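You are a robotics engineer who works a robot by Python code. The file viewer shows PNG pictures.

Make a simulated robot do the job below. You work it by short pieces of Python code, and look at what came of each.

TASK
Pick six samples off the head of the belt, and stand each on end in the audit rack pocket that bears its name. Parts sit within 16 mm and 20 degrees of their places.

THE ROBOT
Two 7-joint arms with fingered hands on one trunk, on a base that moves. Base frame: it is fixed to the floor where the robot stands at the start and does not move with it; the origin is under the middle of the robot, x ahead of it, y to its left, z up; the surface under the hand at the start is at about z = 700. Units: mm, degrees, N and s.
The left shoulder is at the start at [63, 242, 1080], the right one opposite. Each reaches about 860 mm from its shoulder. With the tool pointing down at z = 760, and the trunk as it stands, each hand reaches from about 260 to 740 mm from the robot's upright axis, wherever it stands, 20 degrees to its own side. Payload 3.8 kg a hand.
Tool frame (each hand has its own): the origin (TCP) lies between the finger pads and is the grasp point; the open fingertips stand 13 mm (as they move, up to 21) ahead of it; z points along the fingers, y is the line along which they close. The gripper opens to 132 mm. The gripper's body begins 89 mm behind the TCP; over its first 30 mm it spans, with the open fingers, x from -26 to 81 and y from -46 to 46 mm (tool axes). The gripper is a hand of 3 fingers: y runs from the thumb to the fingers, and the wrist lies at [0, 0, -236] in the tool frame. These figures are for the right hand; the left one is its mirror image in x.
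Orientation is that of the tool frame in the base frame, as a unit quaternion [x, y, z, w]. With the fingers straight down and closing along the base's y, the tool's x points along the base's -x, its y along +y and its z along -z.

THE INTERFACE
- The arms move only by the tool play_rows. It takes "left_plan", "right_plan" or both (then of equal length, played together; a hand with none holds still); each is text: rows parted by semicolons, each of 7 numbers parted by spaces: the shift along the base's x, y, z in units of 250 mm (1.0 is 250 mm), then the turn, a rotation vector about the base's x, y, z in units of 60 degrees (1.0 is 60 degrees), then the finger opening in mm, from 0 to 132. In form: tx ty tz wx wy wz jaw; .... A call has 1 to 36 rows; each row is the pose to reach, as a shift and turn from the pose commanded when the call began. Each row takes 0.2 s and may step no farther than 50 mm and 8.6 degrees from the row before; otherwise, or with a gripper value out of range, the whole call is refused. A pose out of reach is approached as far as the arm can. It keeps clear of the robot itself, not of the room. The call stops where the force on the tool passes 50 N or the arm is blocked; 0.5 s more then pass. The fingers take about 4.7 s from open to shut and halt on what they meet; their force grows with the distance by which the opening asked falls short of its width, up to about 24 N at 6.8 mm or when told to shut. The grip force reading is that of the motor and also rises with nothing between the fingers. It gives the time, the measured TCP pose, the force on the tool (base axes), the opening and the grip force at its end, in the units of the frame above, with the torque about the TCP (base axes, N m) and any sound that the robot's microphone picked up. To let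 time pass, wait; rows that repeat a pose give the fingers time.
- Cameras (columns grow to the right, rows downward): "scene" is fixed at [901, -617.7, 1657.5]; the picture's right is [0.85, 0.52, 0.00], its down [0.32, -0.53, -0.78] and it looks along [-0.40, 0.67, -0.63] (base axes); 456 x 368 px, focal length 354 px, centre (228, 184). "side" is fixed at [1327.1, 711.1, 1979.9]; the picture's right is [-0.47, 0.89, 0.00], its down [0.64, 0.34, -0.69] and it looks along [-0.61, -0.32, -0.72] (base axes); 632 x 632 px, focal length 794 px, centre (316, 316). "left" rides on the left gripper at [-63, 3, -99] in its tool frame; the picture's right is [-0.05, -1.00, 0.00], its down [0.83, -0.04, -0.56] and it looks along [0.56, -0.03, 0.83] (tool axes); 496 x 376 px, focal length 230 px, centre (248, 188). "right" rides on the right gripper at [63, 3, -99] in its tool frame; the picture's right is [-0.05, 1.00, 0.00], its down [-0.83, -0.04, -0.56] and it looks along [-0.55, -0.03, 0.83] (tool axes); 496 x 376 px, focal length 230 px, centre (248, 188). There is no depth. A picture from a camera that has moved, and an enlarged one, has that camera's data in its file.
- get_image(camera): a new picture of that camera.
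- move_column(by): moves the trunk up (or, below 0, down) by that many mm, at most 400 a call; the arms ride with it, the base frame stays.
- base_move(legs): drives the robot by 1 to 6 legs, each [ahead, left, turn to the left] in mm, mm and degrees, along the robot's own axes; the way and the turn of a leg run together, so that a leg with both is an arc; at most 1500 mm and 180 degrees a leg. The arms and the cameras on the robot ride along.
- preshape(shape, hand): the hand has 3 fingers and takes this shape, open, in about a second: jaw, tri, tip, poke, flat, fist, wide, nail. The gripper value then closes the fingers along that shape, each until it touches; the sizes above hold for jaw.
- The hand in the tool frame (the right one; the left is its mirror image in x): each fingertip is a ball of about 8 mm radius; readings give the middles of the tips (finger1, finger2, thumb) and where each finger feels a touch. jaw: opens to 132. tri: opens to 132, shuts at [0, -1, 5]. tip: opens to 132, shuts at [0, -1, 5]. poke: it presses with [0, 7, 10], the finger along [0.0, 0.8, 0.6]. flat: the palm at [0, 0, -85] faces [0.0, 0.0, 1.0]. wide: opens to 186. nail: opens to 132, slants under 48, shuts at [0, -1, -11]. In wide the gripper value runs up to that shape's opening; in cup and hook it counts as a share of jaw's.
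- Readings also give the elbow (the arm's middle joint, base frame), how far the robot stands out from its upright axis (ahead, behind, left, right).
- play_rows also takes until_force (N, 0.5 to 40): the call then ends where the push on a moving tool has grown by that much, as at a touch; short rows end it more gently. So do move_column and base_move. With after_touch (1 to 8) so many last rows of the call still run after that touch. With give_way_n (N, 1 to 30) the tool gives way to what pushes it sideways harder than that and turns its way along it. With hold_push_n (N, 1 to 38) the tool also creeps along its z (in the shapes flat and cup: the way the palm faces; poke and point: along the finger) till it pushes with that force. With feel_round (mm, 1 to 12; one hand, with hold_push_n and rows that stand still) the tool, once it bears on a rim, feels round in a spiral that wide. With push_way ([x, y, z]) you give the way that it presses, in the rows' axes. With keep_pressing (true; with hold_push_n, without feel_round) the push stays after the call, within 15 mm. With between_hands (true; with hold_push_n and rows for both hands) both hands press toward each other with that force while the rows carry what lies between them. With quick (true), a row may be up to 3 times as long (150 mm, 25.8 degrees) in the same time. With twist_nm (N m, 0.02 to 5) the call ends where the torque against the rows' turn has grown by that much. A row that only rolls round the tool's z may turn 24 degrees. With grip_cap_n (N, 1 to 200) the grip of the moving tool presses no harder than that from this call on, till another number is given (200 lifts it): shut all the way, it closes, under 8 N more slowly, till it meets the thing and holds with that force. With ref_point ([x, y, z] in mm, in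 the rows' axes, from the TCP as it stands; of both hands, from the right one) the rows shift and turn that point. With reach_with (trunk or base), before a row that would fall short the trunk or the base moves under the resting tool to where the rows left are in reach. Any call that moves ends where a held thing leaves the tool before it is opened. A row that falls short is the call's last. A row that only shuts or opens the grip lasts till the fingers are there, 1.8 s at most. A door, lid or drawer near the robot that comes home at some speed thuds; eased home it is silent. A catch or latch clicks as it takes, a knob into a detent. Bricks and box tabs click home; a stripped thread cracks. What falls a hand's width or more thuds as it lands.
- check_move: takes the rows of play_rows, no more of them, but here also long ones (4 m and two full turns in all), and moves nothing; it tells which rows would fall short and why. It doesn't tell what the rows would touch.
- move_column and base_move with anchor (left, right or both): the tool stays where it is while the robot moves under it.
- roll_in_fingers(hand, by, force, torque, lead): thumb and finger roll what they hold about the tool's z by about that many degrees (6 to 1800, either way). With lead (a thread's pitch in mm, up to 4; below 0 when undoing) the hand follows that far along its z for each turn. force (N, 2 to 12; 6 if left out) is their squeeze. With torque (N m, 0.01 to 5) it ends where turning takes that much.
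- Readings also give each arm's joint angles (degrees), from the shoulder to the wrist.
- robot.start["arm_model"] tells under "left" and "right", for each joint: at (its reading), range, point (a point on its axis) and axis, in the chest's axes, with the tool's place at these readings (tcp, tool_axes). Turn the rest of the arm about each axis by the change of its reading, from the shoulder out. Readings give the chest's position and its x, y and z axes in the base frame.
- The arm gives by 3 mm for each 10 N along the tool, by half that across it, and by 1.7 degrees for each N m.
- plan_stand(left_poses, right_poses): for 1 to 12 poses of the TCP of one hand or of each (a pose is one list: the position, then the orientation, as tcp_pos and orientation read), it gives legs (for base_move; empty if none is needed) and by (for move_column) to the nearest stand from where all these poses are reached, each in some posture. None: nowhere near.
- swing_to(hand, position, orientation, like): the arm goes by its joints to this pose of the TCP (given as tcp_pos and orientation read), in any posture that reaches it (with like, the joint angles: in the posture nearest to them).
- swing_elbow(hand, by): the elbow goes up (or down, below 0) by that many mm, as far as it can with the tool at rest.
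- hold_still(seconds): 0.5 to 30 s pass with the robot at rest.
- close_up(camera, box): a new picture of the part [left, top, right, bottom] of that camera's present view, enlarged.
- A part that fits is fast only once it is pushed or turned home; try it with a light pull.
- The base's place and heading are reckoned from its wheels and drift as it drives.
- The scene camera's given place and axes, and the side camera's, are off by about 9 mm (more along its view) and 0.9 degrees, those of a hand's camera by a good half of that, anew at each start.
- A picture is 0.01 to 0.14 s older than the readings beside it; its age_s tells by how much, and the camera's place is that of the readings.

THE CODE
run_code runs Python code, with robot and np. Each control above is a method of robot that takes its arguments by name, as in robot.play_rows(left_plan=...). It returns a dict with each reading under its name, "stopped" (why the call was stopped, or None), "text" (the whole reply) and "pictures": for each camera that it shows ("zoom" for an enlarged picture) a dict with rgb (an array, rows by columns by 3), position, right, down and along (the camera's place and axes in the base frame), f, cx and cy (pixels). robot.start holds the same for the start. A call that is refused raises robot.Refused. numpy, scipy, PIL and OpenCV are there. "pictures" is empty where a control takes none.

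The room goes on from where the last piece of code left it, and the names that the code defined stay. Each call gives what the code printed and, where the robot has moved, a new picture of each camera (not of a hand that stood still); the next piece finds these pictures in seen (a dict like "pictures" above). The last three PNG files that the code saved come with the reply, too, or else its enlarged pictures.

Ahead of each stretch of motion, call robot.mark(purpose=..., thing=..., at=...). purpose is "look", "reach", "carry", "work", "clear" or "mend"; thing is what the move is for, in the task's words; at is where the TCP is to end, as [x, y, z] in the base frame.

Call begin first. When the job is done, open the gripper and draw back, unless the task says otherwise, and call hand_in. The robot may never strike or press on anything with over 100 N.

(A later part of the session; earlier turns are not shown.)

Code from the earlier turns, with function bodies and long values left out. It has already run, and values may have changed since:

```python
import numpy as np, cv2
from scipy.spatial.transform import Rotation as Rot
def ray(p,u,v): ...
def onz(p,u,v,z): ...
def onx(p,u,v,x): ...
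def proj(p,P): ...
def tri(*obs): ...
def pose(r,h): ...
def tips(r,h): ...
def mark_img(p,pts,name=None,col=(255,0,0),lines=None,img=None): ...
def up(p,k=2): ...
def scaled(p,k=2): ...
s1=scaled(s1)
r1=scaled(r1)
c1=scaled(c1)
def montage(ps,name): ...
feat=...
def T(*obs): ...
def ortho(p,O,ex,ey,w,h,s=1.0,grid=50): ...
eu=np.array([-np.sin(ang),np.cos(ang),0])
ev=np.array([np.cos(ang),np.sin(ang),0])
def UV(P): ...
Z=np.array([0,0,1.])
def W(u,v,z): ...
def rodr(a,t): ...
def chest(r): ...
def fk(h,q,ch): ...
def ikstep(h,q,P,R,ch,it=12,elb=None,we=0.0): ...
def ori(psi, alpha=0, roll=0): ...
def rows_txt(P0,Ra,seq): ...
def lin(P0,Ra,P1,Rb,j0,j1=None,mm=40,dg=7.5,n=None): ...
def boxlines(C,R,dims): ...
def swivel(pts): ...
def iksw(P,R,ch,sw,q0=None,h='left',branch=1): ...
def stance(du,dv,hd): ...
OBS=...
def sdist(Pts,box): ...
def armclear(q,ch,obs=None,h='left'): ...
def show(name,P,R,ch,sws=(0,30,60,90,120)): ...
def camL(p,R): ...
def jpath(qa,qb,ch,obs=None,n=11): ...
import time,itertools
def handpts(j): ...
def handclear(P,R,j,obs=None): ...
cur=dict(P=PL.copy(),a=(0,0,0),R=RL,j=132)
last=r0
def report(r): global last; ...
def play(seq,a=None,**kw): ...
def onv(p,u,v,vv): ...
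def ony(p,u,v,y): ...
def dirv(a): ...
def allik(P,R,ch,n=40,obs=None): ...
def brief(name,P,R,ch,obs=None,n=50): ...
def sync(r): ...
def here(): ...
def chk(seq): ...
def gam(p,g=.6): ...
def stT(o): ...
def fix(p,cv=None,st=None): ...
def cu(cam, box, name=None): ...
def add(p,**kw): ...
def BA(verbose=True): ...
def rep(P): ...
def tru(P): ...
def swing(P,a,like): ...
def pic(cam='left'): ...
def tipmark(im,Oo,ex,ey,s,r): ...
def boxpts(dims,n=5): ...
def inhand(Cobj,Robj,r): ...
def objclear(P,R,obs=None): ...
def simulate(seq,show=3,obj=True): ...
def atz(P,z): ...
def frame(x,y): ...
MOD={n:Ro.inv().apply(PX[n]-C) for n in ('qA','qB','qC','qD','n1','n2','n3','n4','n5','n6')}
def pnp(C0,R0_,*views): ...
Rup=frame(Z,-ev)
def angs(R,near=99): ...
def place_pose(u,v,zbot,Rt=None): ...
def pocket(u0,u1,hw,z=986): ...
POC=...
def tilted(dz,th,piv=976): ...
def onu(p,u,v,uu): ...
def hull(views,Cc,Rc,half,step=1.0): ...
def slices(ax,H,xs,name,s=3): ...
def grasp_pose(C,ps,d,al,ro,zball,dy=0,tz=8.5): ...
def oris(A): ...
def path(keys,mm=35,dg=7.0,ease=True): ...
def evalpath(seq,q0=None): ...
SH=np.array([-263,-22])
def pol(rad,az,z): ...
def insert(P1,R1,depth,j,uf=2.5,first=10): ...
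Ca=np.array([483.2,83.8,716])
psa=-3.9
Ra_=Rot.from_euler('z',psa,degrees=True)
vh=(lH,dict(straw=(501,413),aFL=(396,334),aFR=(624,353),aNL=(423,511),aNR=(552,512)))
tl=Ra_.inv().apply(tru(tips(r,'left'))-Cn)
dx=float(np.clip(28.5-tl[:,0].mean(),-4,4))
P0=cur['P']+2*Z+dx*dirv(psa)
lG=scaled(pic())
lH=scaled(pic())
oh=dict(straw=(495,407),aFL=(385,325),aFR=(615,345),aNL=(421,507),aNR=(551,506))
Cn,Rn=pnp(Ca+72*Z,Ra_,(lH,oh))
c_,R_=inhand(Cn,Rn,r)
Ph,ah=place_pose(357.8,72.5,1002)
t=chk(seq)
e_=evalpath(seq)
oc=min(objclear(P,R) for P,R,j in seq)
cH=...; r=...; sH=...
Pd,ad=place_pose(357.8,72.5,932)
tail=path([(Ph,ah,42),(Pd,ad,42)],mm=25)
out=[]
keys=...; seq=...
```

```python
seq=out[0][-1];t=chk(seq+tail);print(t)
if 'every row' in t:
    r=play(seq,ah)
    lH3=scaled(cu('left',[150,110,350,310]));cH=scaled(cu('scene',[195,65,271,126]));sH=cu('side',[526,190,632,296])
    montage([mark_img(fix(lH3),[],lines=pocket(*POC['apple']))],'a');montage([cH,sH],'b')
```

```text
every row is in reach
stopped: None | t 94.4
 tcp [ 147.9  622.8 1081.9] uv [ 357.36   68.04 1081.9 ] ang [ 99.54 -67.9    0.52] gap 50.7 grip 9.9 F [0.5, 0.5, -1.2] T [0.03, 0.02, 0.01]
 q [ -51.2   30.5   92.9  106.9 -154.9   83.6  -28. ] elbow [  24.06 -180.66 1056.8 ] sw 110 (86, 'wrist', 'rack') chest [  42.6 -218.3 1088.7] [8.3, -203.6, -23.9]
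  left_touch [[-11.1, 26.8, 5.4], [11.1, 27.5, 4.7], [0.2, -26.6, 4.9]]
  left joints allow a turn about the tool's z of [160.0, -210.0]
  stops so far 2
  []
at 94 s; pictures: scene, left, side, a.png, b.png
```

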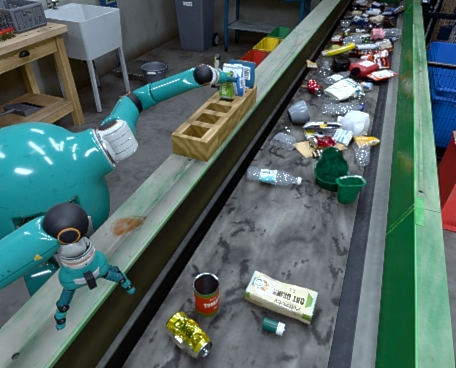

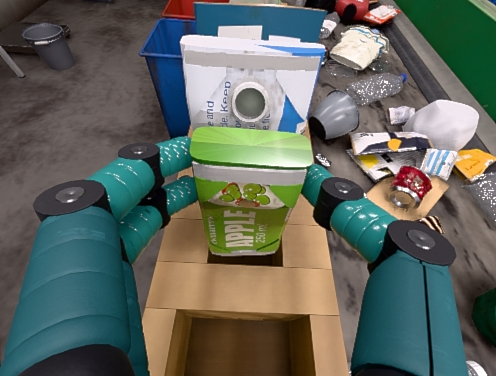

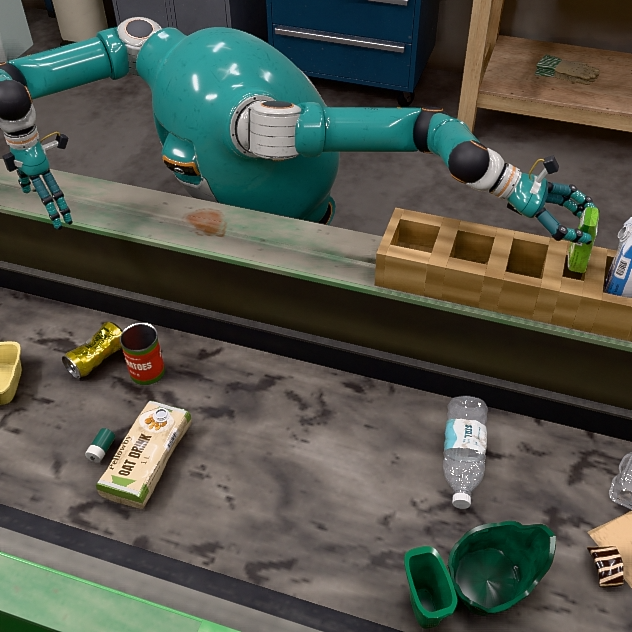

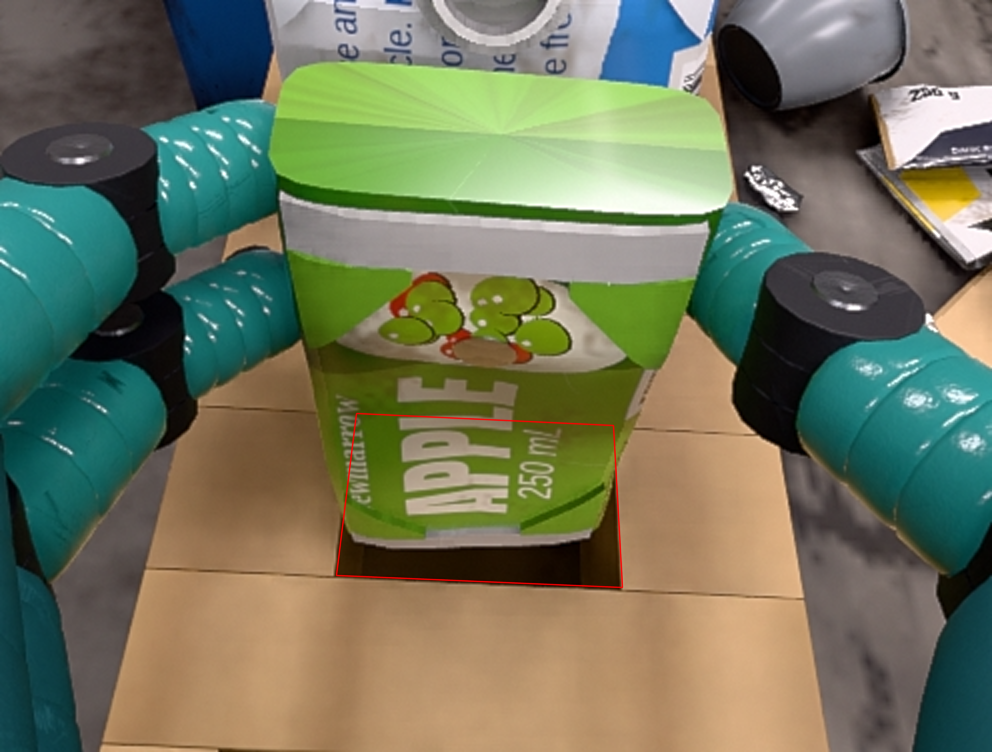

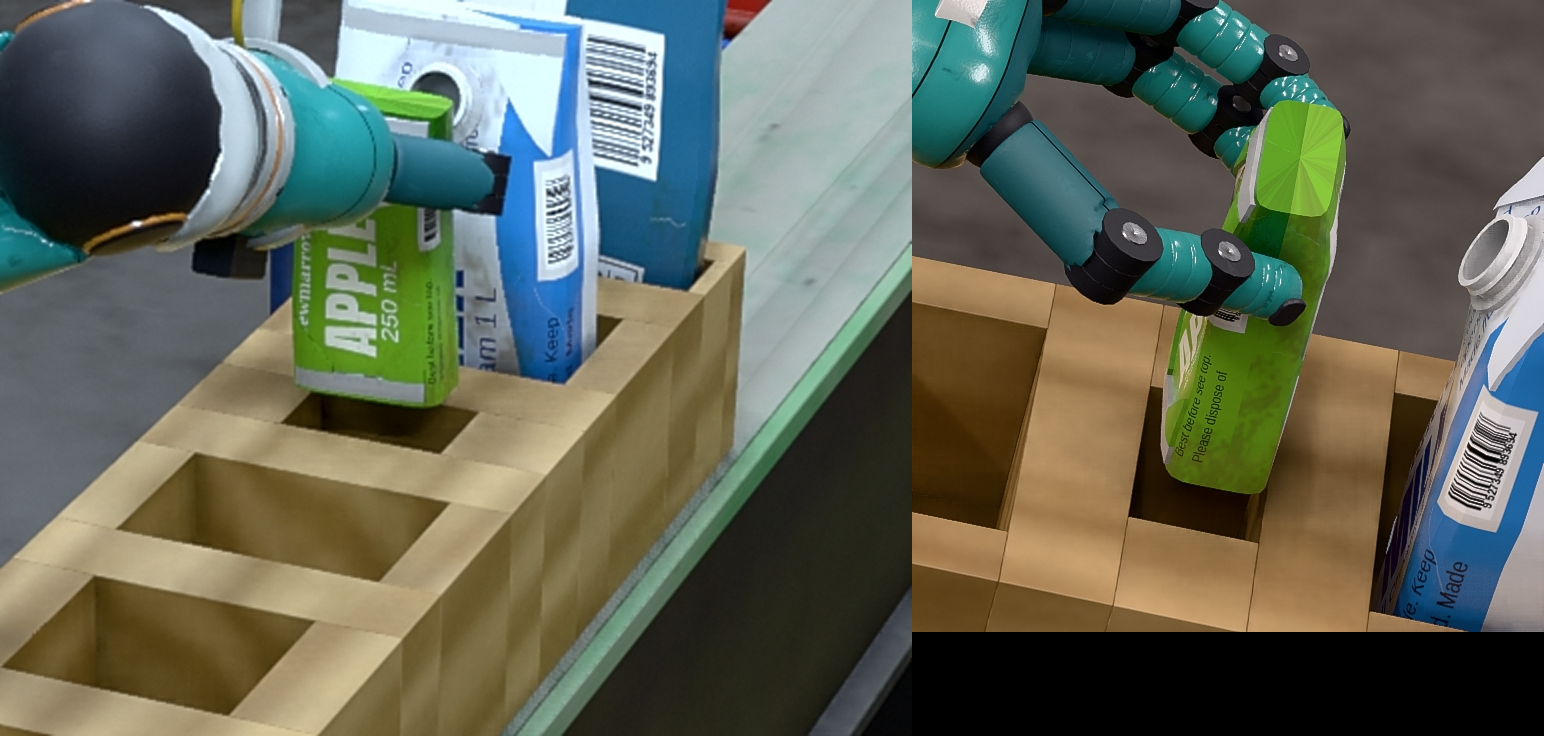

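```python
vh=(lH3,dict(straw=(485,351),aFL=(280,194),aFR=(708,222),aNL=(352,537),aNR=(593,533)))
Cn,Rn=pnp(W(358,73,1053),Rup,vh);print(UV(Cn),np.degrees((Rn*Rup.inv()).as_rotvec()),'bottom',UV(Cn+Rn.apply([-51.5,0,1])))
print('pocket hand',[UV(onz(fix(lH3),*x,986)) for x in ((335,575),(621,589))])
print('side foot',[UV(onz(fix(sH),*x,1001.5)) for x in ((250,440),(258,477),(300,488),(345,493),(358,478))],'pocket',[UV(onz(fix(sH),*x,986)) for x in ((217,517),(345,542))])
print('top centre',T((sH,390,160),(lH3,500,134)),UV(T((sH,390,160),(lH3,500,134))[0]))
print('scene foot',[UV(onz(fix(cH),*x,1001.5)) for x in ((295,383),(360,399),(428,407),(457,388))],[UV(onz(fix(cH),*x,986)) for x in ((280,423),(442,453))])
```

```text
pnp rms 0.41
[ 360.2    70.26 1051.32] [-0.16 -0.59  0.69] bottom [358.98  70.77 999.83]
pocket hand [array([337.87,  41.34, 986.  ]), array([337.4 , 104.26, 986.  ])]
side foot [array([ 343.33,   85.94, 1001.5 ]), array([ 347.37,  102.1 , 1001.5 ]), array([ 359.9 ,  103.29, 1001.5 ]), array([ 372.99,  101.51, 1001.5 ]), array([ 376.11,   93.54, 1001.5 ])] pocket [array([338.8 , 106.01, 986.  ]), array([376.82, 105.66, 986.  ])]
top centre (array([ 149.76,  626.05, 1102.35]), [0.2, 0.2]) [ 360.27   70.39 1102.35]
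scene foot [array([ 339.67,   47.37, 1001.5 ]), array([ 336.67,   74.01, 1001.5 ]), array([ 340.26,   98.82, 1001.5 ]), array([ 359.19,  102.46, 1001.5 ])] [array([337.51,  42.31, 986.  ]), array([338.04, 105.39, 986.  ])]
at 94 s; pictures: none, as the robot has not moved
```

```python
r=insert(cur['P']-2*eu+1.3*ev,cur['R'],71,42)
montage([scaled(cu('scene',[195,70,271,131])),cu('side',[526,205,632,311])],'a')
```

```text
every row is in reach
stopped: None | t 98.1
 tcp [ 148.5  619.5 1011.5] uv [ 354.     68.12 1011.5 ] ang [ 99.54 -67.76   0.53] gap 50.7 grip 10.1 F [-0.5, 0.0, 0.3] T [-0.03, -0.02, -0.01]
 q [ -45.    26.1   85.1  109.3 -163.3   80.3  -24.7] elbow [  12.97 -191.22 1014.3 ] sw 111 (16, 'wrist', 'rack') chest [  41.3 -218.  1090.9] [8.3, -203.6, -23.9]
  left_touch [[-11.3, 26.6, 5.1], [10.2, 27.1, 4.5], [0.4, -27.2, 4.4]]
  left joints allow a turn about the tool's z of [170.0, -200.0]
  stops so far 2
  []
at 98 s; pictures: scene, left, side, a.png
```

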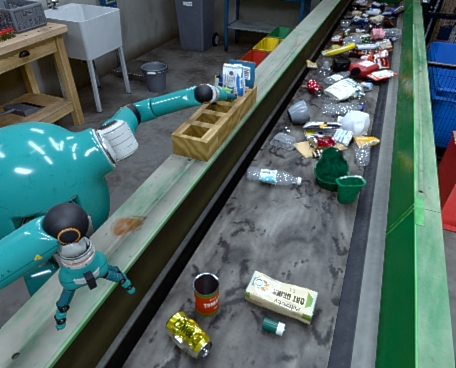

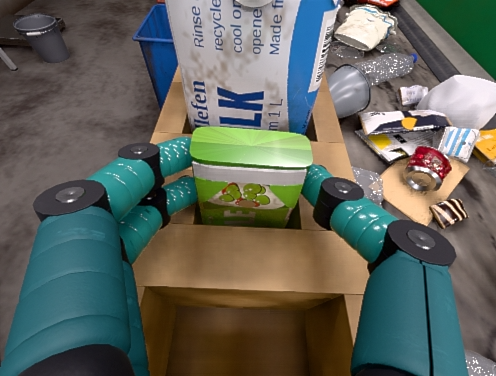

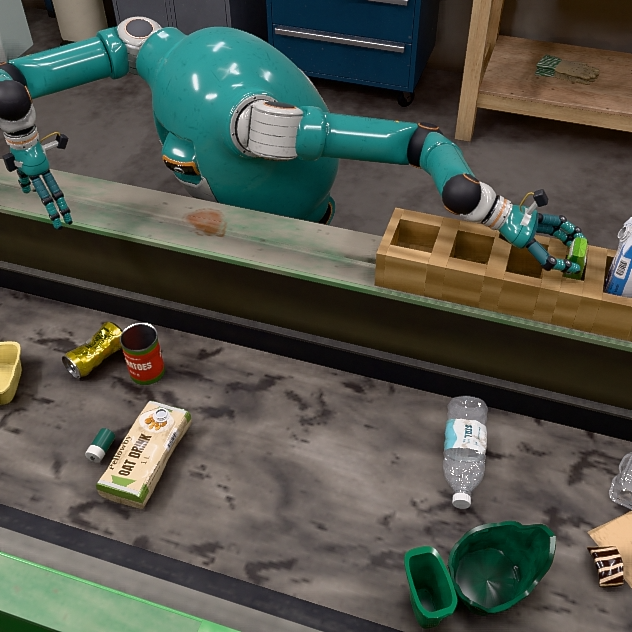

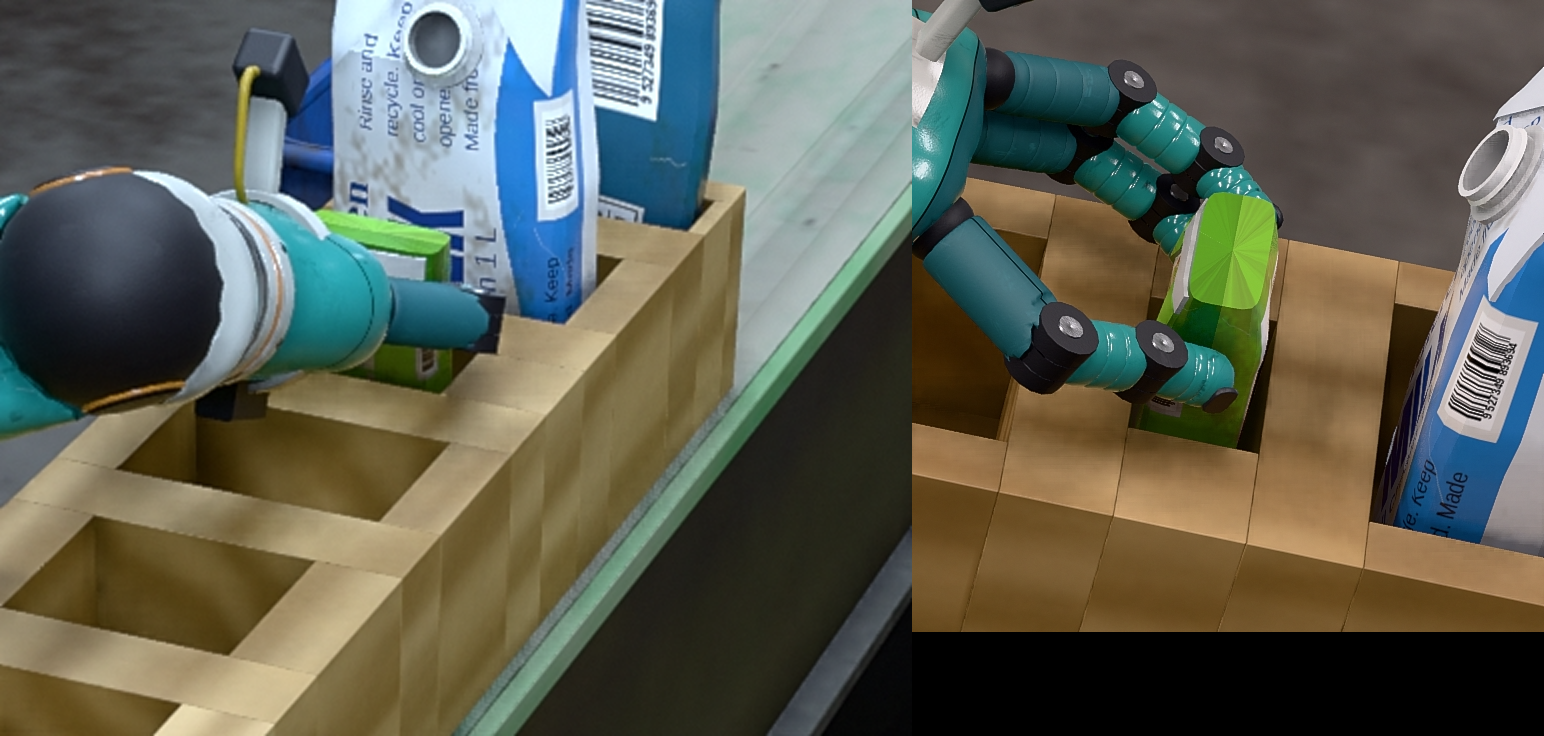

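```python
OBS['apple']=((338,377),(42,104),(986,1034))
Co=np.array([720,15.2,726.5]);pso=187.6;Ro_=Rot.from_euler('z',pso,degrees=True)
for n,ob in dict(oNR=[(s1,415,190),(c1,104,415),(r1,222,250)],oNL=[(s1,640,250),(c1,165,282),(r1,468,216)],oFR=[(s1,104,680),(c1,535,577),(r1,312,637)],oFL=[(s1,347,752),(c1,572,420),(r1,505,620)],ocap=feat['oatcap'],oO=feat['oatO'],oK=[(s1,432,398),(c1,287,398),(r1,379,396)],oKt=[(s1,374,381),(c1,274,432),(r1,324,409)]).items():
    X,e=T(*ob);MOD[n]=Ro_.inv().apply(X-Co);print(n,MOD[n],e)
print('battery',T((s1,73,530),(c1,349,671))[0],onz(fix(r1),123,388,716))
r5=scaled(cu('right',[295,50,450,168]));s5=scaled(cu('side',[55,300,165,410]));montage([r5],'a')
ov=[(s1,[(422,184),(520,205),(650,247),(664,262),(676,320),(620,400),(560,490),(510,590),(470,690),(420,770),(380,835),(300,825),(200,793),(120,752),(100,720),(95,688),(160,600),(215,480),(290,385),(350,290)]),
(c1,[(162,280),(240,312),(320,352),(420,378),(490,392),(576,422),(555,520),(520,634),(430,598),(330,568),(200,520),(93,466),(97,420),(125,345)]),
(r1,[(218,185),(280,163),(380,147),(460,143),(478,165),(483,210),(476,300),(481,400),(497,470),(519,600),(512,622),(400,635),(312,639),(300,615),(285,500),(250,400),(213,230)])]
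ax,H=hull(ov,Co,Ro_,(110,60,36));slices(ax,H,(-95,-60,-20,0,15,30,45,80),'b')
```

```text
oNR [97.59 40.53 23.82] [0.7, 0.7, 0.7]
oNL [ 97.68 -40.14  25.77] [0.1, 0.2, 0.1]
oFR [-99.05  41.08  24.45] [0.4, 1.3, 1.2]
oFL [-97.67 -40.17  27.98] [0.9, 1.1, 1.7]
ocap [73.04 -0.04 34.17] [0.4, 0.3, 0.1]
oO [-63.33   5.72  23.93] [0.4, 0.5, 0.5, 0.3, 0.7]
oK [25.39 -2.9  23.1 ] [0.4, 1.0, 0.8]
oKt [24.66 17.3  24.33] [0.4, 0.5, 0.5]
battery [770.4  -74.2  719.29] [712.18 -83.64 716.  ]
-95 y -47.0 47.0 z -26.0 31.0
-60 y -46.0 45.0 z -26.0 36.0
-20 y -42.0 47.0 z -26.0 36.0
0 y -42.0 48.0 z -26.0 36.0
15 y -42.0 49.0 z -26.0 36.0
30 y -43.0 48.0 z -26.0 36.0
45 y -44.0 48.0 z -26.0 36.0
80 y -48.0 47.0 z -26.0 36.0
x -102.0 109.0
at 98 s; pictures: a.png, b.png
```

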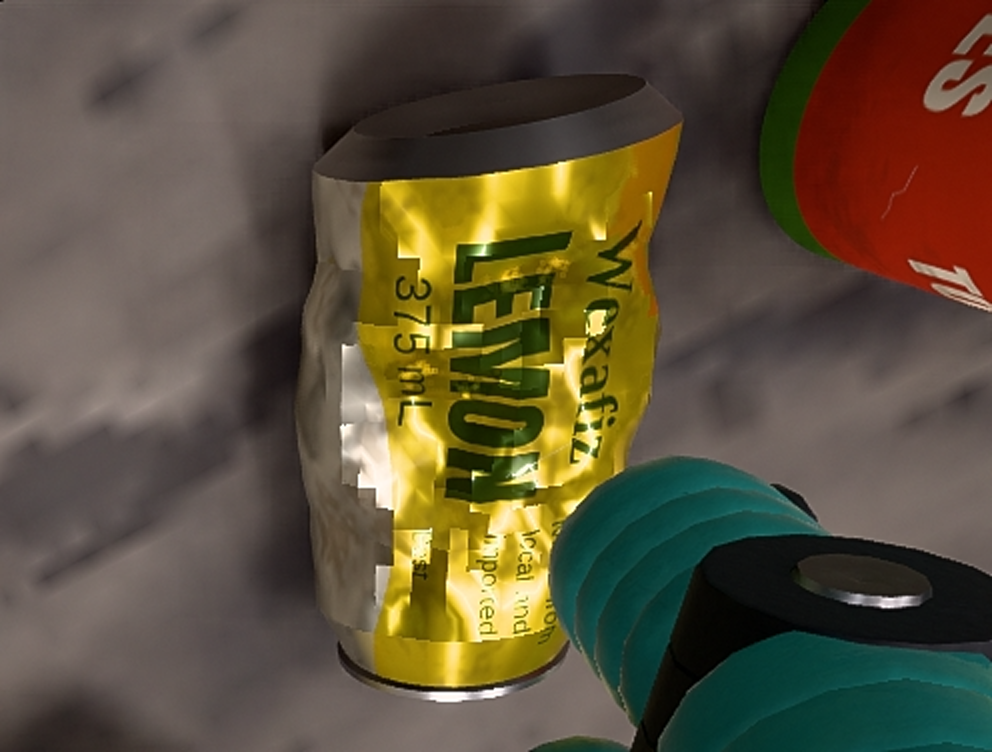

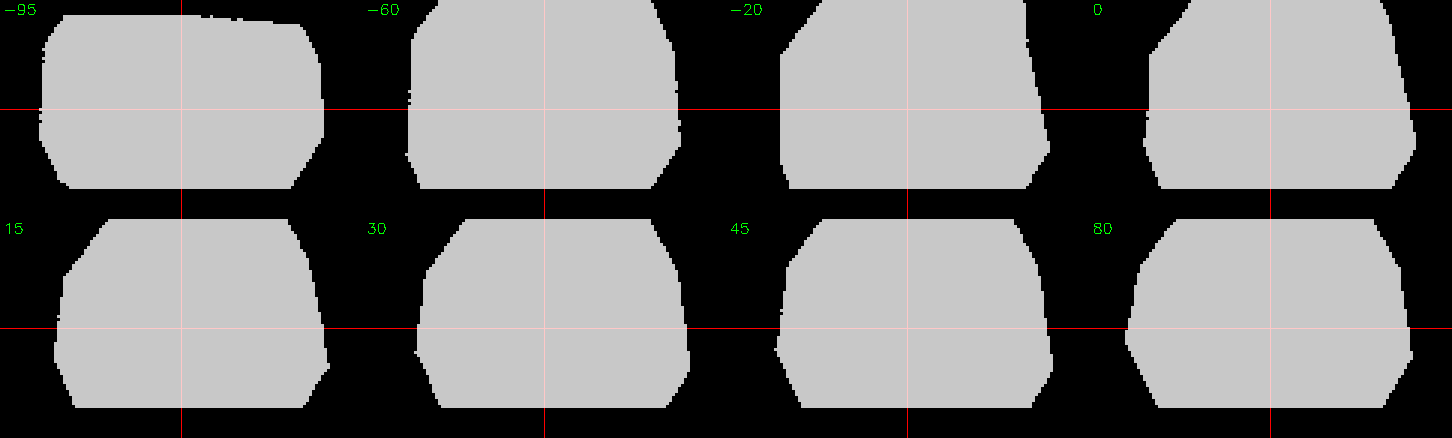

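```python
k0=(cur['P'].copy(),cur['a'],76)
k1=(cur['P']-40*eu+35*Z,(cur['a'][0],-62,0),84)
k2=(W(280,120,1095),(102,-48,0),96)
seqA=[(cur['P'].copy(),cur['R'],76)]+path([k0,k1,k2],mm=25);qA=evalpath(seqA);print(qA)
out=[]
for al in (35,45):
    Pg,a=grasp_pose(Co,pso,22,al,0,724,dy=2,tz=5);Ppre=Pg+80*Z;tail=path([(Ppre,a,108),(Pg,a,108)],mm=25)
    for u1,v1,z1,u2,v2,z2,ps2 in itertools.product((250,),(330,380),(1020,),(20,),(500,560),(880,930),(150,)):
        seqB=path([k2,(W(u1,v1,z1),(120,-20,0),104),(W(u2,v2,z2),(ps2,al*.5,0),108),(Ppre,a,108)],mm=38)
        e_=evalpath(seqB+tail,qA[0]);print(al,(u1,v1,z1,u2,v2,z2,ps2),len(seqB),e_[0].round(),e_[1:])
```

```text
(array([ -53.79,   44.1 ,  102.09,  104.43, -134.94,  108.02,  -24.45]), np.float64(0.0), 17, 6)
35 (250, 330, 1020, 20, 500, 880, 150) 26 [ -15.  105.   58.    6. -118.   99.  -20.] (np.float64(25.4), 66, 28)
35 (250, 330, 1020, 20, 500, 930, 150) 25 [ -22.   98.   88.   20. -138.  106.  -13.] (np.float64(41.0), 65, 22)
35 (250, 330, 1020, 20, 560, 880, 150) 27 [   1.   97.   88.   25. -161.  108.  -14.] (np.float64(68.1), 66, 37)
35 (250, 330, 1020, 20, 560, 930, 150) 27 [ -11.   96.   84.   25. -148.  107.  -15.] (np.float64(29.0), 64, 25)
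35 (250, 380, 1020, 20, 500, 880, 150) 26 [   2.  104.   72.   10. -155.   99.  -22.] (np.float64(36.8), 69, 42)
35 (250, 380, 1020, 20, 500, 930, 150) 26 [   3.  104.   71.   10. -154.   99.  -22.] (np.float64(34.4), 67, 42)
35 (250, 380, 1020, 20, 560, 880, 150) 27 [   1.  104.   74.   10. -155.   99.  -22.] (np.float64(38.8), 69, 40)
35 (250, 380, 1020, 20, 560, 930, 150) 27 [  18.  106.   49.    7. -147.   97.  -24.] (np.float64(26.2), 67, 56)
45 (250, 330, 1020, 20, 500, 880, 150) 26 [ -19.  106.   59.    5. -115.   98.  -21.] (np.float64(28.7), 66, 29)
45 (250, 330, 1020, 20, 500, 930, 150) 25 [ -25.  100.   80.   18. -127.  104.  -13.] (np.float64(26.6), 64, 23)
45 (250, 330, 1020, 20, 560, 880, 150) 27 [ -26.   96.   86.   25. -135.  105.  -13.] (np.float64(37.6), 66, 19)
45 (250, 330, 1020, 20, 560, 930, 150) 27 [ -32.   97.   89.   24. -132.  105.  -12.] (np.float64(41.9), 64, 20)
45 (250, 380, 1020, 20, 500, 880, 150) 26 [  -2.  104.   77.   10. -156.   99.  -22.] (np.float64(42.9), 69, 37)
45 (250, 380, 1020, 20, 500, 930, 150) 26 [  -4.  105.   80.    9. -157.   99.  -22.] (np.float64(47.1), 67, 35)
45 (250, 380, 1020, 20, 560, 880, 150) 27 [  -0.  104.   75.   10. -155.   99.  -22.] (np.float64(40.4), 68, 39)
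45 (250, 380, 1020, 20, 560, 930, 150) 27 [  16.  105.   56.    8. -152.   98.  -24.] (np.float64(24.5), 67, 54)
at 98 s; pictures: none, as the robot has not moved
```

```python
def wkey(rad,az,z,a,j): return (pol(rad,az,z)+236*ori(*a).apply(Z),tuple(a),j)
def wpol(P,a):
    w=UV(P-236*ori(*a).apply(Z));d=w[:2]-SH;return np.array([np.hypot(*d),np.degrees(np.arctan2(d[0],d[1])),w[2]])
def search(q0,ka,kb,tail,n=60,seed=0,obj=False,pre=(),mm=38,dg=7,rad=(380,600),zr=(-90,60),tmax=45):
    rs=np.random.RandomState(seed);wa,wb=wpol(*ka[:2]),wpol(*kb[:2]);out=[];t0=time.time();bestx=None
    for i in range(n):
        if time.time()-t0>tmax: break
        x=np.array([[rs.uniform(*rad),rs.uniform(-6,6),rs.uniform(*zr),rs.uniform(-15,15),rs.uniform(-15,15),rs.uniform(-10,10)] for _ in range(2)])
        if out and i>n*.4: x=min(out,key=lambda o:o[0])[3]+rs.normal(size=(2,6))*[22,3,15,6,6,4]
        keys=[ka]
        for t,xx in zip((.36,.68),x):
            w=wa+(wb-wa)*t;keys.append(wkey(xx[0],w[1]+xx[1],w[2]+xx[2],np.array(ka[1])+(np.array(kb[1])-ka[1])*t+xx[3:],ka[2]+(kb[2]-ka[2])*min(1,t*1.4)))
        keys+=[kb]+list(pre);seq=path(keys,mm=mm,dg=dg)
        if len(seq)>36: continue
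        q,em,cl,dq=evalpath(seq,q0)
        if em>.6: continue
        q2,em2,cl2,dq2=evalpath(tail,q)
        if em2>.6: continue
        sub=seq[2:-3];hc=min(handclear(*s) for s in sub)[0];oc=min(objclear(P,R) for P,R,j in sub)[0] if obj else 99
        zmin=min(s[0][2] for s in seq)
        cost=len(seq)+.4*max(0,55-cl)+.4*max(0,dq-14)+.5*max(0,45-hc)+.8*max(0,28-oc)+.3*max(0,min(ka[0][2],kb[0][2])-zmin)
        out.append((round(cost,1),(len(seq),q2.round(),cl,cl2,dq,hc,oc),seq,x))
    out.sort(key=lambda o:o[0])
    for o in out[:2]: print(o[0],o[1],o[3].round().tolist())
    print(len(out),'ok of',i+1);return out
Pg,a=grasp_pose(Co,pso,22,38,0,724,dy=2,tz=5);Ppre=Pg+80*Z;tail=path([(Ppre,a,108),(Pg,a,108)],mm=25)
o1=search(qA[0],k2,(Ppre,a,108),tail,n=140)
```

```text
29.4 (25, array([  35.,   76.,  -27.,  107., -148.,   65.,  168.]), 51, 47, 21, 48, 99) [[494.0, -2.0, 36.0, -9.0, 11.0, -1.0], [511.0, 2.0, -21.0, -5.0, -3.0, 12.0]]
30.7 (25, array([  35.,   76.,  -27.,  107., -148.,   65.,  168.]), 51, 47, 22, 47, 99) [[480.0, -4.0, 33.0, -18.0, 11.0, -3.0], [525.0, 2.0, -45.0, -1.0, 3.0, 8.0]]
91 ok of 140
at 98 s; pictures: none, as the robot has not moved
```

```python
AL=32
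Pg,a=grasp_pose(Co,pso,22,AL,0,724,dy=2,tz=5);Ppre=Pg+80*Z;tail=path([(Ppre,a,108),(Pg,a,108)],mm=25)
o1=search(qA[0],k2,(Ppre,a,108),tail,n=120,tmax=20)
qp=evalpath(o1[0][2]+tail+path([(Pg,a,108),(Ppre,a,108)],mm=25),qA[0])[0]
held=dict(c=ori(*a).inv().apply(rep(Co)-Pg),R=ori(*a).inv()*Ro_,dims=np.array([200,92,56]))
Ph,ah=place_pose(270.4,73,1004);Pd,ad=place_pose(270.4,73,908);tl2=path([(Ph,ah,80),(Pd,ad,80)],mm=25)
o2=search(qp,(Ppre,a,70),(Ph+22*Z-35*eu+65*ev,(ah[0]+6,ah[1]+8,0),70),tl2,n=100,obj=True,pre=[(Ph,ah,70)],mm=32,dg=6.5,tmax=20)
```

```text
27.4 (25, array([  39.,   78.,  -29.,  104., -138.,   66.,  163.]), 54, 58, 19, 50, 99) [[480.0, -4.0, 33.0, -18.0, 11.0, -3.0], [525.0, 2.0, -45.0, -1.0, 3.0, 8.0]]
28.0 (25, array([  37.,   76.,  -26.,  104., -139.,   67.,  162.]), 57, 52, 16, 60, 99) [[509.0, -6.0, 34.0, -15.0, 5.0, -5.0], [542.0, 6.0, -53.0, 2.0, 3.0, 1.0]]
70 ok of 120
0 ok of 100
at 98 s; pictures: none, as the robot has not moved
```

```python
ch=chest(last);print(qp,UV(Ph),ah)
brief('hover',Ph,ori(*ah),ch,n=100);brief('down',Pd,ori(*ad),ch,n=100)
kb=(Ph+22*Z-35*eu+65*ev,(ah[0]+6,ah[1]+8,0),70);brief('via',kb[0],ori(*kb[1]),ch,n=100)
for al in (20,26,32):
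  for z in (1126,1030):
    for sw in (100,115,130,145):
        q,e=iksw(W(268,70,z),ori(99,al-90),ch,sw,np.array([-50,25,90,115]));print(al,z,sw,q.round(),round(e),armclear(q,ch),UV(fk('left',q,ch)[2][3]).round())
```

```text
[  41.11   86.15  -23.83  109.39 -128.18   70.85  161.96] [ 271.42   68.83 1128.65] (np.float64(99.07013291749165), np.float64(-58.00000000000002), np.float64(-0.07013291749162792))
hover dist 390 53
    -124 [ 56  80 109 113 -52 -91  50] (72, 'upper', 'rack')
    -102 [  93   83   91  112  119   75 -140] (129, 'upper', 'ledge')
    -79 [133  79  70 113 -67 -55  29] (143, 'upper', 'ledge')
    -50 [170  68  58 114 -70 -31  15] (147, 'wrist', 'rack')
    101 [ -66   31  101  116 -131   96  -20] (139, 'upper', 'ledge')
down dist 358 68
    -125 [ 53  66 120 120 -42 -85  50] (25, 'fore', 'rack')
    -102 [ 81  75 112 119 -48 -70  35] (51, 'wrist', 'rack')
    -78 [118  80  95 119 -49 -53  18] (51, 'wrist', 'rack')
    -54 [159  78  73 119 -42 -36  -5] (51, 'wrist', 'rack')
    91 [ -66   27   83  123 -139   86   -8] (51, 'wrist', 'rack')
    123 [ -39   27   98  123 -154  103  -33] (50, 'fore', 'rack')
via dist 428 50
    -132 [ 69  78  89 104 -68 -96  66] (110, 'upper', 'rack')
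    -110 [ 99  76  78 104 -79 -78  61] (131, 'upper', 'ledge')
    -81 [135  69  68 105 -94 -54  60] (143, 'upper', 'ledge')
    -56 [ 160   61   67  106   66   33 -113] (151, 'upper', 'ledge')
    102 [ -66   48  107  107   54 -113  166] (127, 'upper', 'rack')
20 1126 100 [ -62.   28.   95.  125. -147.   94.  -16.] 0 (127, 'wrist', 'rack') [  10. -213. 1117.]
20 1126 115 [ -50.   30.  101.  125. -154.  101.  -28.] 0 (101, 'fore', 'rack') [  23. -186. 1055.]
20 1126 130 [ -38.   33.  107.  125. -162.  106.  -41.] 0 (58, 'fore', 'rack') [  30. -145.  999.]
20 1126 145 [ -25.   37.  111.  124. -172.  109.  -55.] 0 (9, 'fore', 'rack') [ 29. -92. 956.]
20 1030 100 [ -55.   23.   81.  129. -161.   91.  -11.] 0 (31, 'wrist', 'rack') [   2. -221. 1059.]
20 1030 115 [ -42.   22.   88.  129. -167.   95.  -24.] 0 (31, 'wrist', 'rack') [  -2. -200.  991.]
20 1030 130 [ -29.   22.   95.  129. -173.   97.  -38.] 0 (3, 'fore', 'rack') [ -10. -162.  931.]
20 1030 145 [ -17.   24.  101.  129. -180.   98.  -53.] 0 (-27, 'fore', 'rack') [ -23. -111.  883.]
26 1126 100 [ -64.   29.   98.  121. -139.   95.  -17.] 0 (136, 'wrist', 'rack') [  11. -209. 1131.]
26 1126 115 [ -52.   32.  104.  121. -146.  103.  -28.] 0 (112, 'upper', 'rack') [  27. -182. 1071.]
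26 1126 130 [ -40.   35.  109.  121. -156.  110.  -41.] 0 (66, 'upper', 'rack') [  37. -141. 1018.]
26 1126 145 [ -28.   40.  114.  121. -167.  114.  -55.] 0 (18, 'fore', 'rack') [ 39. -88. 976.]
26 1030 100 [ -56.   24.   84.  126. -152.   91.  -12.] 0 (40, 'wrist', 'rack') [   5. -218. 1073.]
26 1030 115 [ -44.   24.   91.  127. -158.   97.  -25.] 0 (40, 'wrist', 'rack') [   6. -196. 1006.]
26 1030 130 [ -31.   25.   98.  126. -165.  102.  -39.] 0 (19, 'fore', 'rack') [   2. -158.  947.]
26 1030 145 [ -19.   27.  104.  126. -174.  104.  -53.] 0 (-19, 'fore', 'rack') [  -7. -106.  900.]
32 1126 100 [ -66.   31.  100.  117. -131.   96.  -19.] 0 (139, 'upper', 'ledge') [  13. -204. 1144.]
32 1126 115 [ -54.   34.  106.  117. -139.  105.  -29.] 0 (115, 'upper', 'rack') [  31. -177. 1087.]
32 1126 130 [ -42.   38.  112.  117. -149.  113.  -40.] 0 (69, 'upper', 'rack') [  42. -136. 1036.]
32 1126 145 [ -31.   43.  116.  116. -162.  118.  -54.] 0 (19, 'upper', 'rack') [ 46. -85. 996.]
32 1030 100 [ -58.   26.   87.  123. -143.   92.  -14.] 0 (48, 'wrist', 'rack') [   9. -215. 1086.]
32 1030 115 [ -46.   26.   94.  123. -150.  100.  -26.] 0 (48, 'wrist', 'rack') [  13. -192. 1021.]
32 1030 130 [ -33.   28.  100.  123. -158.  106.  -38.] 0 (30, 'fore', 'rack') [  12. -153.  964.]
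32 1030 145 [ -21.   31.  106.  123. -168.  110.  -52.] 0 (-7, 'fore', 'rack') [   6. -102.  918.]
at 98 s; pictures: none, as the robot has not moved
```

```python
kb=(Ph+18*Z-10*eu+90*ev,(ah[0]+2,ah[1]-3,0),70)
o2=search(qp,(Ppre,a,70),kb,tl2,n=160,obj=True,pre=[(Ph,ah,70)],mm=32,dg=6.5,tmax=40,rad=(480,610),zr=(-50,50))
```

```text
0 ok of 160
at 98 s; pictures: none, as the robot has not moved
```

```python
def simulate(seq,show=3,obj=True,q0=None):
    q=np.array(last['left_joint angles'] if q0 is None else q0);ch=chest(last)
    for i,(P,R,j) in enumerate(seq):
        q,e,pts=ikstep('left',q,P,R,ch)
        if i%show==0 or i==len(seq)-1: print(i,UV(P).round(),np.round(angs(R)),q.round().astype(int),round(e),'el',UV(pts[3]).round(),armclear(q,ch),handclear(P,R,j),objclear(P,R) if obj else '')
print(wpol(Ppre,a),wpol(*kb[:2]))
keys=[(Ppre,a,70),wkey(520,18,1080,(160,-2,0),70),wkey(520,42,1170,(130,-35,0),70),kb,(Ph,ah,70)]
seq=path(keys,mm=32,dg=6.5);print(len(seq));simulate(seq,2,q0=qp)
```

```text
[ 413.97   -8.96 1008.38] [ 369.69   59.38 1261.06]
31
0 [-315.  510.  809.] [186.  30.   0.] [  38   90  -22  108 -122   67  158] 0 el [ -60.  235. 1066.] (69, 'upper', 'rack') (193, 'skirt') (224, 'skirt')
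2 [-253.  502.  816.] [178.  20.   0.] [ 26 102 -18 101 -97  56 134] 0 el [ -45.  215. 1131.] (99, 'upper', 'rack') (208, 'skirt') (209, 'skirt')
4 [-192.  491.  825.] [171.  11.   0.] [ 16 112 -17  92 -72  53 107] 0 el [ -53.  206. 1180.] (118, 'upper', 'ledge') (224, 'skirt') (198, 'skirt')
6 [-132.  476.  837.] [164.   2.   0.] [ 14 116 -23  83 -57  60  84] 0 el [ -61.  204. 1199.] (118, 'upper', 'ledge') (235, 'skirt') (191, 'skirt')
8 [-74. 457. 850.] [157.  -5.   0.] [ 14 118 -29  77 -52  67  68] 0 el [ -64.  202. 1208.] (118, 'upper', 'ledge') (218, 'skirt') (186, 'skirt')
10 [-17. 435. 865.] [152. -11.   0.] [ 15 121 -37  72 -47  70  55] 0 el [ -68.  199. 1219.] (118, 'upper', 'ledge') (201, 'skirt') (185, 'skirt')
12 [ 38. 411. 883.] [148. -16.   0.] [ 15 124 -46  69 -44  72  43] 0 el [ -71.  194. 1231.] (118, 'upper', 'ledge') (187, 'skirt') (176, 'ledge')
14 [ 91. 384. 903.] [144. -20.   0.] [ 16 127 -55  67 -42  72  32] 0 el [ -74.  188. 1242.] (118, 'upper', 'ledge') (178, 'skirt') (158, 'ledge')
16 [140. 353. 927.] [139. -25.   0.] [ 18 130 -64  67 -40  70  22] 0 el [ -77.  181. 1255.] (118, 'upper', 'ledge') (153, 'ledge') (131, 'rack')
18 [183. 318. 957.] [134. -31.   0.] [ 19 134 -73  71 -41  65  14] 0 el [ -86.  169. 1275.] (118, 'upper', 'ledge') (119, 'rack') (104, 'rack')
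20 [211. 278. 996.] [126. -39.   0.] [ 19 142 -80  81 -45  56   9] 0 el [-108.  152. 1308.] (118, 'upper', 'ledge') (80, 'rack') (80, 'rack')
22 [ 230.  248. 1048.] [118. -47.   0.] [ 63 147 -89  89 -89  76  20] 13 el [ -40.   53. 1298.] (121, 'upper', 'ledge') (70, 'rack') (56, 'ledge')
24 [ 245.  218. 1101.] [110. -55.   0.] [  93  147  -90   90 -111  100   21] 77 el [   8.   24. 1233.] (129, 'upper', 'ledge') (96, 'rack') (25, 'rack')
26 [ 258.  175. 1143.] [102. -61.   0.] [ 136  147  -78   80 -161  115  -35] 70 el [  34.   39. 1123.] (72, 'upper', 'rack') (122, 'apple') (31, 'rack')
28 [ 268.  114. 1142.] [100. -60.  -0.] [ 137  147  -59   71 -164  115  -56] 100 el [  35.   34. 1127.] (75, 'upper', 'rack') (111, 'apple') (30, 'rack')
30 [ 271.   69. 1129.] [ 99. -58.  -0.] [ 133  147  -50   62 -164  115  -64] 120 el [  34.   26. 1140.] (87, 'upper', 'rack') (99, 'apple') (17, 'rack')
at 98 s; pictures: none, as the robot has not moved
```

```python
simulate(o1[0][2][::-1],2,q0=qp)
o2=search(qp,(Ppre,a,70),kb,tl2,n=160,obj=True,pre=[(Ph,ah,70)],mm=36,dg=6.5,tmax=40,rad=(540,620),zr=(-90,0))
```

```text
0 [-330.  512.  808.] [188.  32.   0.] [  41   86  -24  109 -128   71  162] 0 el [ -69.  241. 1049.] (69, 'upper', 'rack') (189, 'skirt') (228, 'skirt')
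2 [-282.  514.  808.] [181.  26.   3.] [  29   97  -18  103 -107   55  144] 0 el [ -45.  220. 1104.] (80, 'upper', 'rack') (204, 'skirt') (222, 'skirt')
4 [-219.  510.  809.] [171.  17.   6.] [ 15 106 -14  91 -73  47 106] 0 el [ -43.  207. 1149.] (110, 'upper', 'rack') (221, 'skirt') (213, 'skirt')
6 [-158.  499.  811.] [160.  10.   8.] [ 11 106 -12  78 -58  59  77] 0 el [ -40.  206. 1146.] (106, 'upper', 'rack') (235, 'skirt') (204, 'skirt')
8 [-103.  481.  827.] [149.   5.   6.] [  0 113 -12  71 -45  63  54] 0 el [ -53.  207. 1177.] (120, 'upper', 'ledge') (221, 'skirt') (195, 'skirt')
10 [-55. 453. 864.] [136.   2.   3.] [  7 127 -38  75 -26  59  29] 0 el [ -88.  201. 1241.] (119, 'upper', 'ledge') (199, 'skirt') (193, 'skirt')
12 [ -9. 419. 910.] [125.  -2.  -0.] [ 18 136 -56  81 -22  57  11] 0 el [-101.  172. 1286.] (118, 'upper', 'ledge') (191, 'skirt') (195, 'ledge')
14 [ 37. 381. 953.] [116.  -6.  -2.] [ 26 144 -69  86 -22  56  -3] 0 el [-109.  138. 1318.] (118, 'upper', 'ledge') (158, 'rack') (169, 'rack')
16 [ 87. 339. 986.] [112. -12.  -3.] [ 47 147 -79  89 -43  61  -1] 0 el [ -74.   81. 1320.] (119, 'upper', 'ledge') (118, 'rack') (135, 'rack')
18 [ 136.  293. 1016.] [108. -19.  -2.] [ 145  147  -91   89 -117  115    3] 43 el [  32.   55. 1096.] (47, 'upper', 'rack') (82, 'rack') (101, 'rack')
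20 [ 182.  243. 1044.] [105. -27.  -2.] [ 124  147  -85   81 -114  115   -9] 38 el [  32.   30. 1152.] (97, 'upper', 'rack') (52, 'rack') (57, 'rack')
22 [ 227.  190. 1069.] [103. -36.  -1.] [ 123  147  -81   72 -125  115  -24] 65 el [  32.   28. 1157.] (100, 'upper', 'rack') (60, 'rack') (2, 'rack')
24 [ 270.  134. 1090.] [102. -46.  -0.] [ 145  147  -64   66 -164  115  -54] 80 el [  34.   46. 1104.] (55, 'upper', 'rack') (76, 'apple') (-25, 'rack')
0 ok of 160
at 98 s; pictures: none, as the robot has not moved
```

```python
def search(q0,ka,kb,tail,n=60,seed=0,obj=False,pre=(),mm=38,dg=7,rad=(380,600),zr=(-90,60),pr=(-15,15),ar=(-15,15),rr=(-10,10),tmax=45,init=None):
    rs=np.random.RandomState(seed);wa,wb=wpol(*ka[:2]),wpol(*kb[:2]);out=[];t0=time.time()
    for i in range(n):
        if time.time()-t0>tmax: break
        x=np.array([[rs.uniform(*rad),rs.uniform(-8,8),rs.uniform(*zr),rs.uniform(*pr),rs.uniform(*ar),rs.uniform(*rr)] for _ in range(2)])
        if init is not None: x=init+(i>0)*rs.normal(size=(2,6))*[22,3,15,6,6,4]
        if out and i>n*.4: x=min(out,key=lambda o:o[0])[3]+rs.normal(size=(2,6))*[22,3,15,6,6,4]*rs.uniform(.3,1)
        keys=[ka]
        for t,xx in zip((.36,.68),x):
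            w=wa+(wb-wa)*t;keys.append(wkey(xx[0],w[1]+xx[1],w[2]+xx[2],np.array(ka[1])+(np.array(kb[1])-ka[1])*t+xx[3:],ka[2]+(kb[2]-ka[2])*min(1,t*1.4)))
        keys+=[kb]+list(pre);seq=path(keys,mm=mm,dg=dg)
        if len(seq)>44: continue
        q,em,cl,dq=evalpath(seq,q0)
        if em>.6: continue
        q2,em2,cl2,dq2=evalpath(tail,q)
        if em2>.6: continue
        sub=seq[2:-3];hc=min(handclear(*s) for s in sub)[0];oc=min(objclear(P,R) for P,R,j in sub)[0] if obj else 99
        zmin=min(s[0][2] for s in seq)
        cost=len(seq)+.4*max(0,55-cl)+.4*max(0,dq-14)+.5*max(0,45-hc)+.8*max(0,28-oc)+.3*max(0,min(ka[0][2],kb[0][2])-zmin)
        out.append((round(cost,1),(len(seq),q2.round(),cl,cl2,dq,hc,oc),seq,x))
    out.sort(key=lambda o:o[0])
    for o in out[:2]: print(o[0],o[1],o[3].round().tolist())
    print(len(out),'ok of',i+1);return out
OBS['belt']=((-3000,3000),(150,800),(600,700));OBS['bottle']=((170,290),(200,460),(690,775))
o2=search(qp,(Ppre,a,70),kb,tl2,n=300,obj=True,pre=[(Ph,ah,70)],mm=34,dg=6.5,tmax=50,rad=(400,600),zr=(-60,40),pr=(0,75),ar=(-25,25),rr=(-30,30))
```

```text
41.6 (38, array([ -56.,   26.,   89.,  123., -144.,   93.,  -17.]), 60, 51, 21, 102, 27) [[428.0, -1.0, 24.0, 61.0, -20.0, -21.0], [461.0, -7.0, -18.0, 8.0, 3.0, -15.0]]
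41.8 (39, array([ -56.,   26.,   89.,  123., -144.,   93.,  -17.]), 53, 51, 19, 108, 29) [[431.0, 0.0, 30.0, 64.0, -18.0, -18.0], [469.0, -7.0, -7.0, 4.0, 3.0, -14.0]]
12 ok of 300
at 98 s; pictures: none, as the robot has not moved
```

```python
optUp=dict(Pg=Pg,a=a,o1=o1,o2=o2,held=dict(held))
a2=(a[0]-180,-35,0);B=Co+22*dirv(pso)+0.5*dirv(pso+90);B[2]=724;Pg2=rep(B-5*ori(*a2).apply(Z));Ppre2=Pg2+80*Z
tailD=path([(Ppre2,a2,108),(Pg2,a2,108)],mm=25)
o3=search(qA[0],k2,(Ppre2,a2,108),tailD,n=130,tmax=22,rad=(430,610),zr=(-80,40),pr=(-25,25),ar=(-10,25))
qp2=evalpath(o3[0][2]+tailD+path([(Pg2,a2,108),(Ppre2,a2,108)],mm=25),qA[0])[0];print(qp2)
held=dict(c=ori(*a2).inv().apply(rep(Co)-Pg2),R=ori(*a2).inv()*Ro_,dims=np.array([200,92,56]))
Ph2,ah2=place_pose(270.4,73,1004);Pd2,ad2=place_pose(270.4,73,908);ah2=angs(ori(*ah2),-81);tl3=path([(Ph2,ah2,80),(Pd2,ah2,80)],mm=25);print(ah2)
kb2=(Ph2+18*Z-10*eu+90*ev,(ah2[0]+4,ah2[1]+2,0),70)
o4=search(qp2,(Ppre2,a2,70),kb2,tl3,n=130,obj=True,pre=[(Ph2,ah2,70)],mm=34,dg=6.5,tmax=22,rad=(400,600),zr=(-40,60),pr=(-30,30),ar=(-20,20),rr=(-15,15))
```

```text
25.0 (25, array([ -58.,  139.,   37.,   98., -138.,   34.,   28.]), 64, 59, 11, 71, 99) [[522.0, -3.0, 41.0, 9.0, 11.0, 6.0], [430.0, -4.0, 5.0, -16.0, 14.0, 4.0]]
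25.0 (25, array([ -58.,  139.,   37.,   98., -139.,   34.,   29.]), 63, 59, 12, 66, 99) [[519.0, -3.0, 36.0, 8.0, 14.0, 6.0], [440.0, -4.0, 10.0, -18.0, 14.0, 4.0]]
129 ok of 130
[ -40.48  130.06   32.59  105.74 -124.1    40.15   10.61]
(np.float64(-80.92986708250835), np.float64(55.00000000000001), np.float64(0.07013291749162792))
0 ok of 130
at 98 s; pictures: none, as the robot has not moved
```

```python
held=optUp['held']
o5=search(qA[0],k2,(Ppre,a,108),tail,n=330,tmax=22,rad=(380,540),zr=(-20,80),pr=(-40,20),ar=(0,35),rr=(-30,30))
fl=[o for o in o5 if o[1][1][5]<0];print(len(fl))
for o in fl[:4]: print(o[0],o[1],o[3].round().tolist())
if fl:
    qp3=evalpath(fl[0][2]+tail+path([(Pg,a,108),(Ppre,a,108)],mm=25),qA[0])[0];print(qp3)
    o6=search(qp3,(Ppre,a,70),kb,tl2,n=200,obj=True,pre=[(Ph,ah,70)],mm=34,dg=6.5,tmax=28,rad=(380,560),zr=(-40,60),pr=(-30,40),ar=(-20,25),rr=(-25,25))
```

```text
28.6 (27, array([  39.,   78.,  -30.,  104., -138.,   65.,  164.]), 64, 58, 18, 66, 99) [[552.0, 6.0, 89.0, -11.0, -3.0, -5.0], [503.0, -4.0, 2.0, -5.0, 11.0, 12.0]]
28.6 (27, array([  39.,   78.,  -29.,  104., -138.,   66.,  163.]), 65, 57, 18, 63, 99) [[566.0, 6.0, 82.0, -7.0, 2.0, -3.0], [506.0, -3.0, 4.0, -5.0, 12.0, 10.0]]
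181 ok of 330
1
57.2 (34, array([-49., 146.,  22.,  97.,  46., -25.,  34.]), 48, 62, 65, 69, 99) [[561.0, 7.0, 87.0, -25.0, -0.0, -25.0], [513.0, -7.0, 18.0, -20.0, 36.0, 16.0]]
[-27.41 146.69   7.25 104.32  63.27 -22.67  19.81]
0 ok of 200
at 98 s; pictures: none, as the robot has not moved
```

```python
seqB=o1[1][2];t=chk(seqA+seqB);print(len(seqA+seqB),t)
if 'every row' in t:
    robot.mark(purpose='clear',thing='apple juice',at=list(k2[0].round()))
    r=play(seqA,k2[1]);lP3=scaled(pic())
    montage([mark_img(fix(lP3),[],lines=pocket(*POC['can'])+pocket(*POC['oat']))],'a')
    e_=evalpath(seqB+tail);t=chk(seqB+tail);print(e_,t)
    if not r['stopped'] and 'every row' in t and e_[1]<.6 and e_[2]>40:
        robot.mark(purpose='reach',thing='oat drink',at=list(Pg.round()))
        r=play(seqB,a);print(r['left_fingertips'])
        lB=scaled(pic());tp=tru(Pg+ori(*a).apply(np.array(r['left_fingertips'])));print(tp)
        montage([mark_img(fix(lB),[Co+Ro_.apply(MOD[n]) for n in ('oNR','oNL','oFR','oFL','ocap','oO','oK','oKt')]+list(tp))],'b')
```

```text
33 left hand would fall short: row 33 (row 33: joint 1, 7 at its end (1 is at the shoulder); short by 10.0 mm and 2.0 degrees; another posture of the arm reaches the last pose; with reach_with the robot looks for a place from which the rows are in reach)
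at 98 s; pictures: scene, side
```

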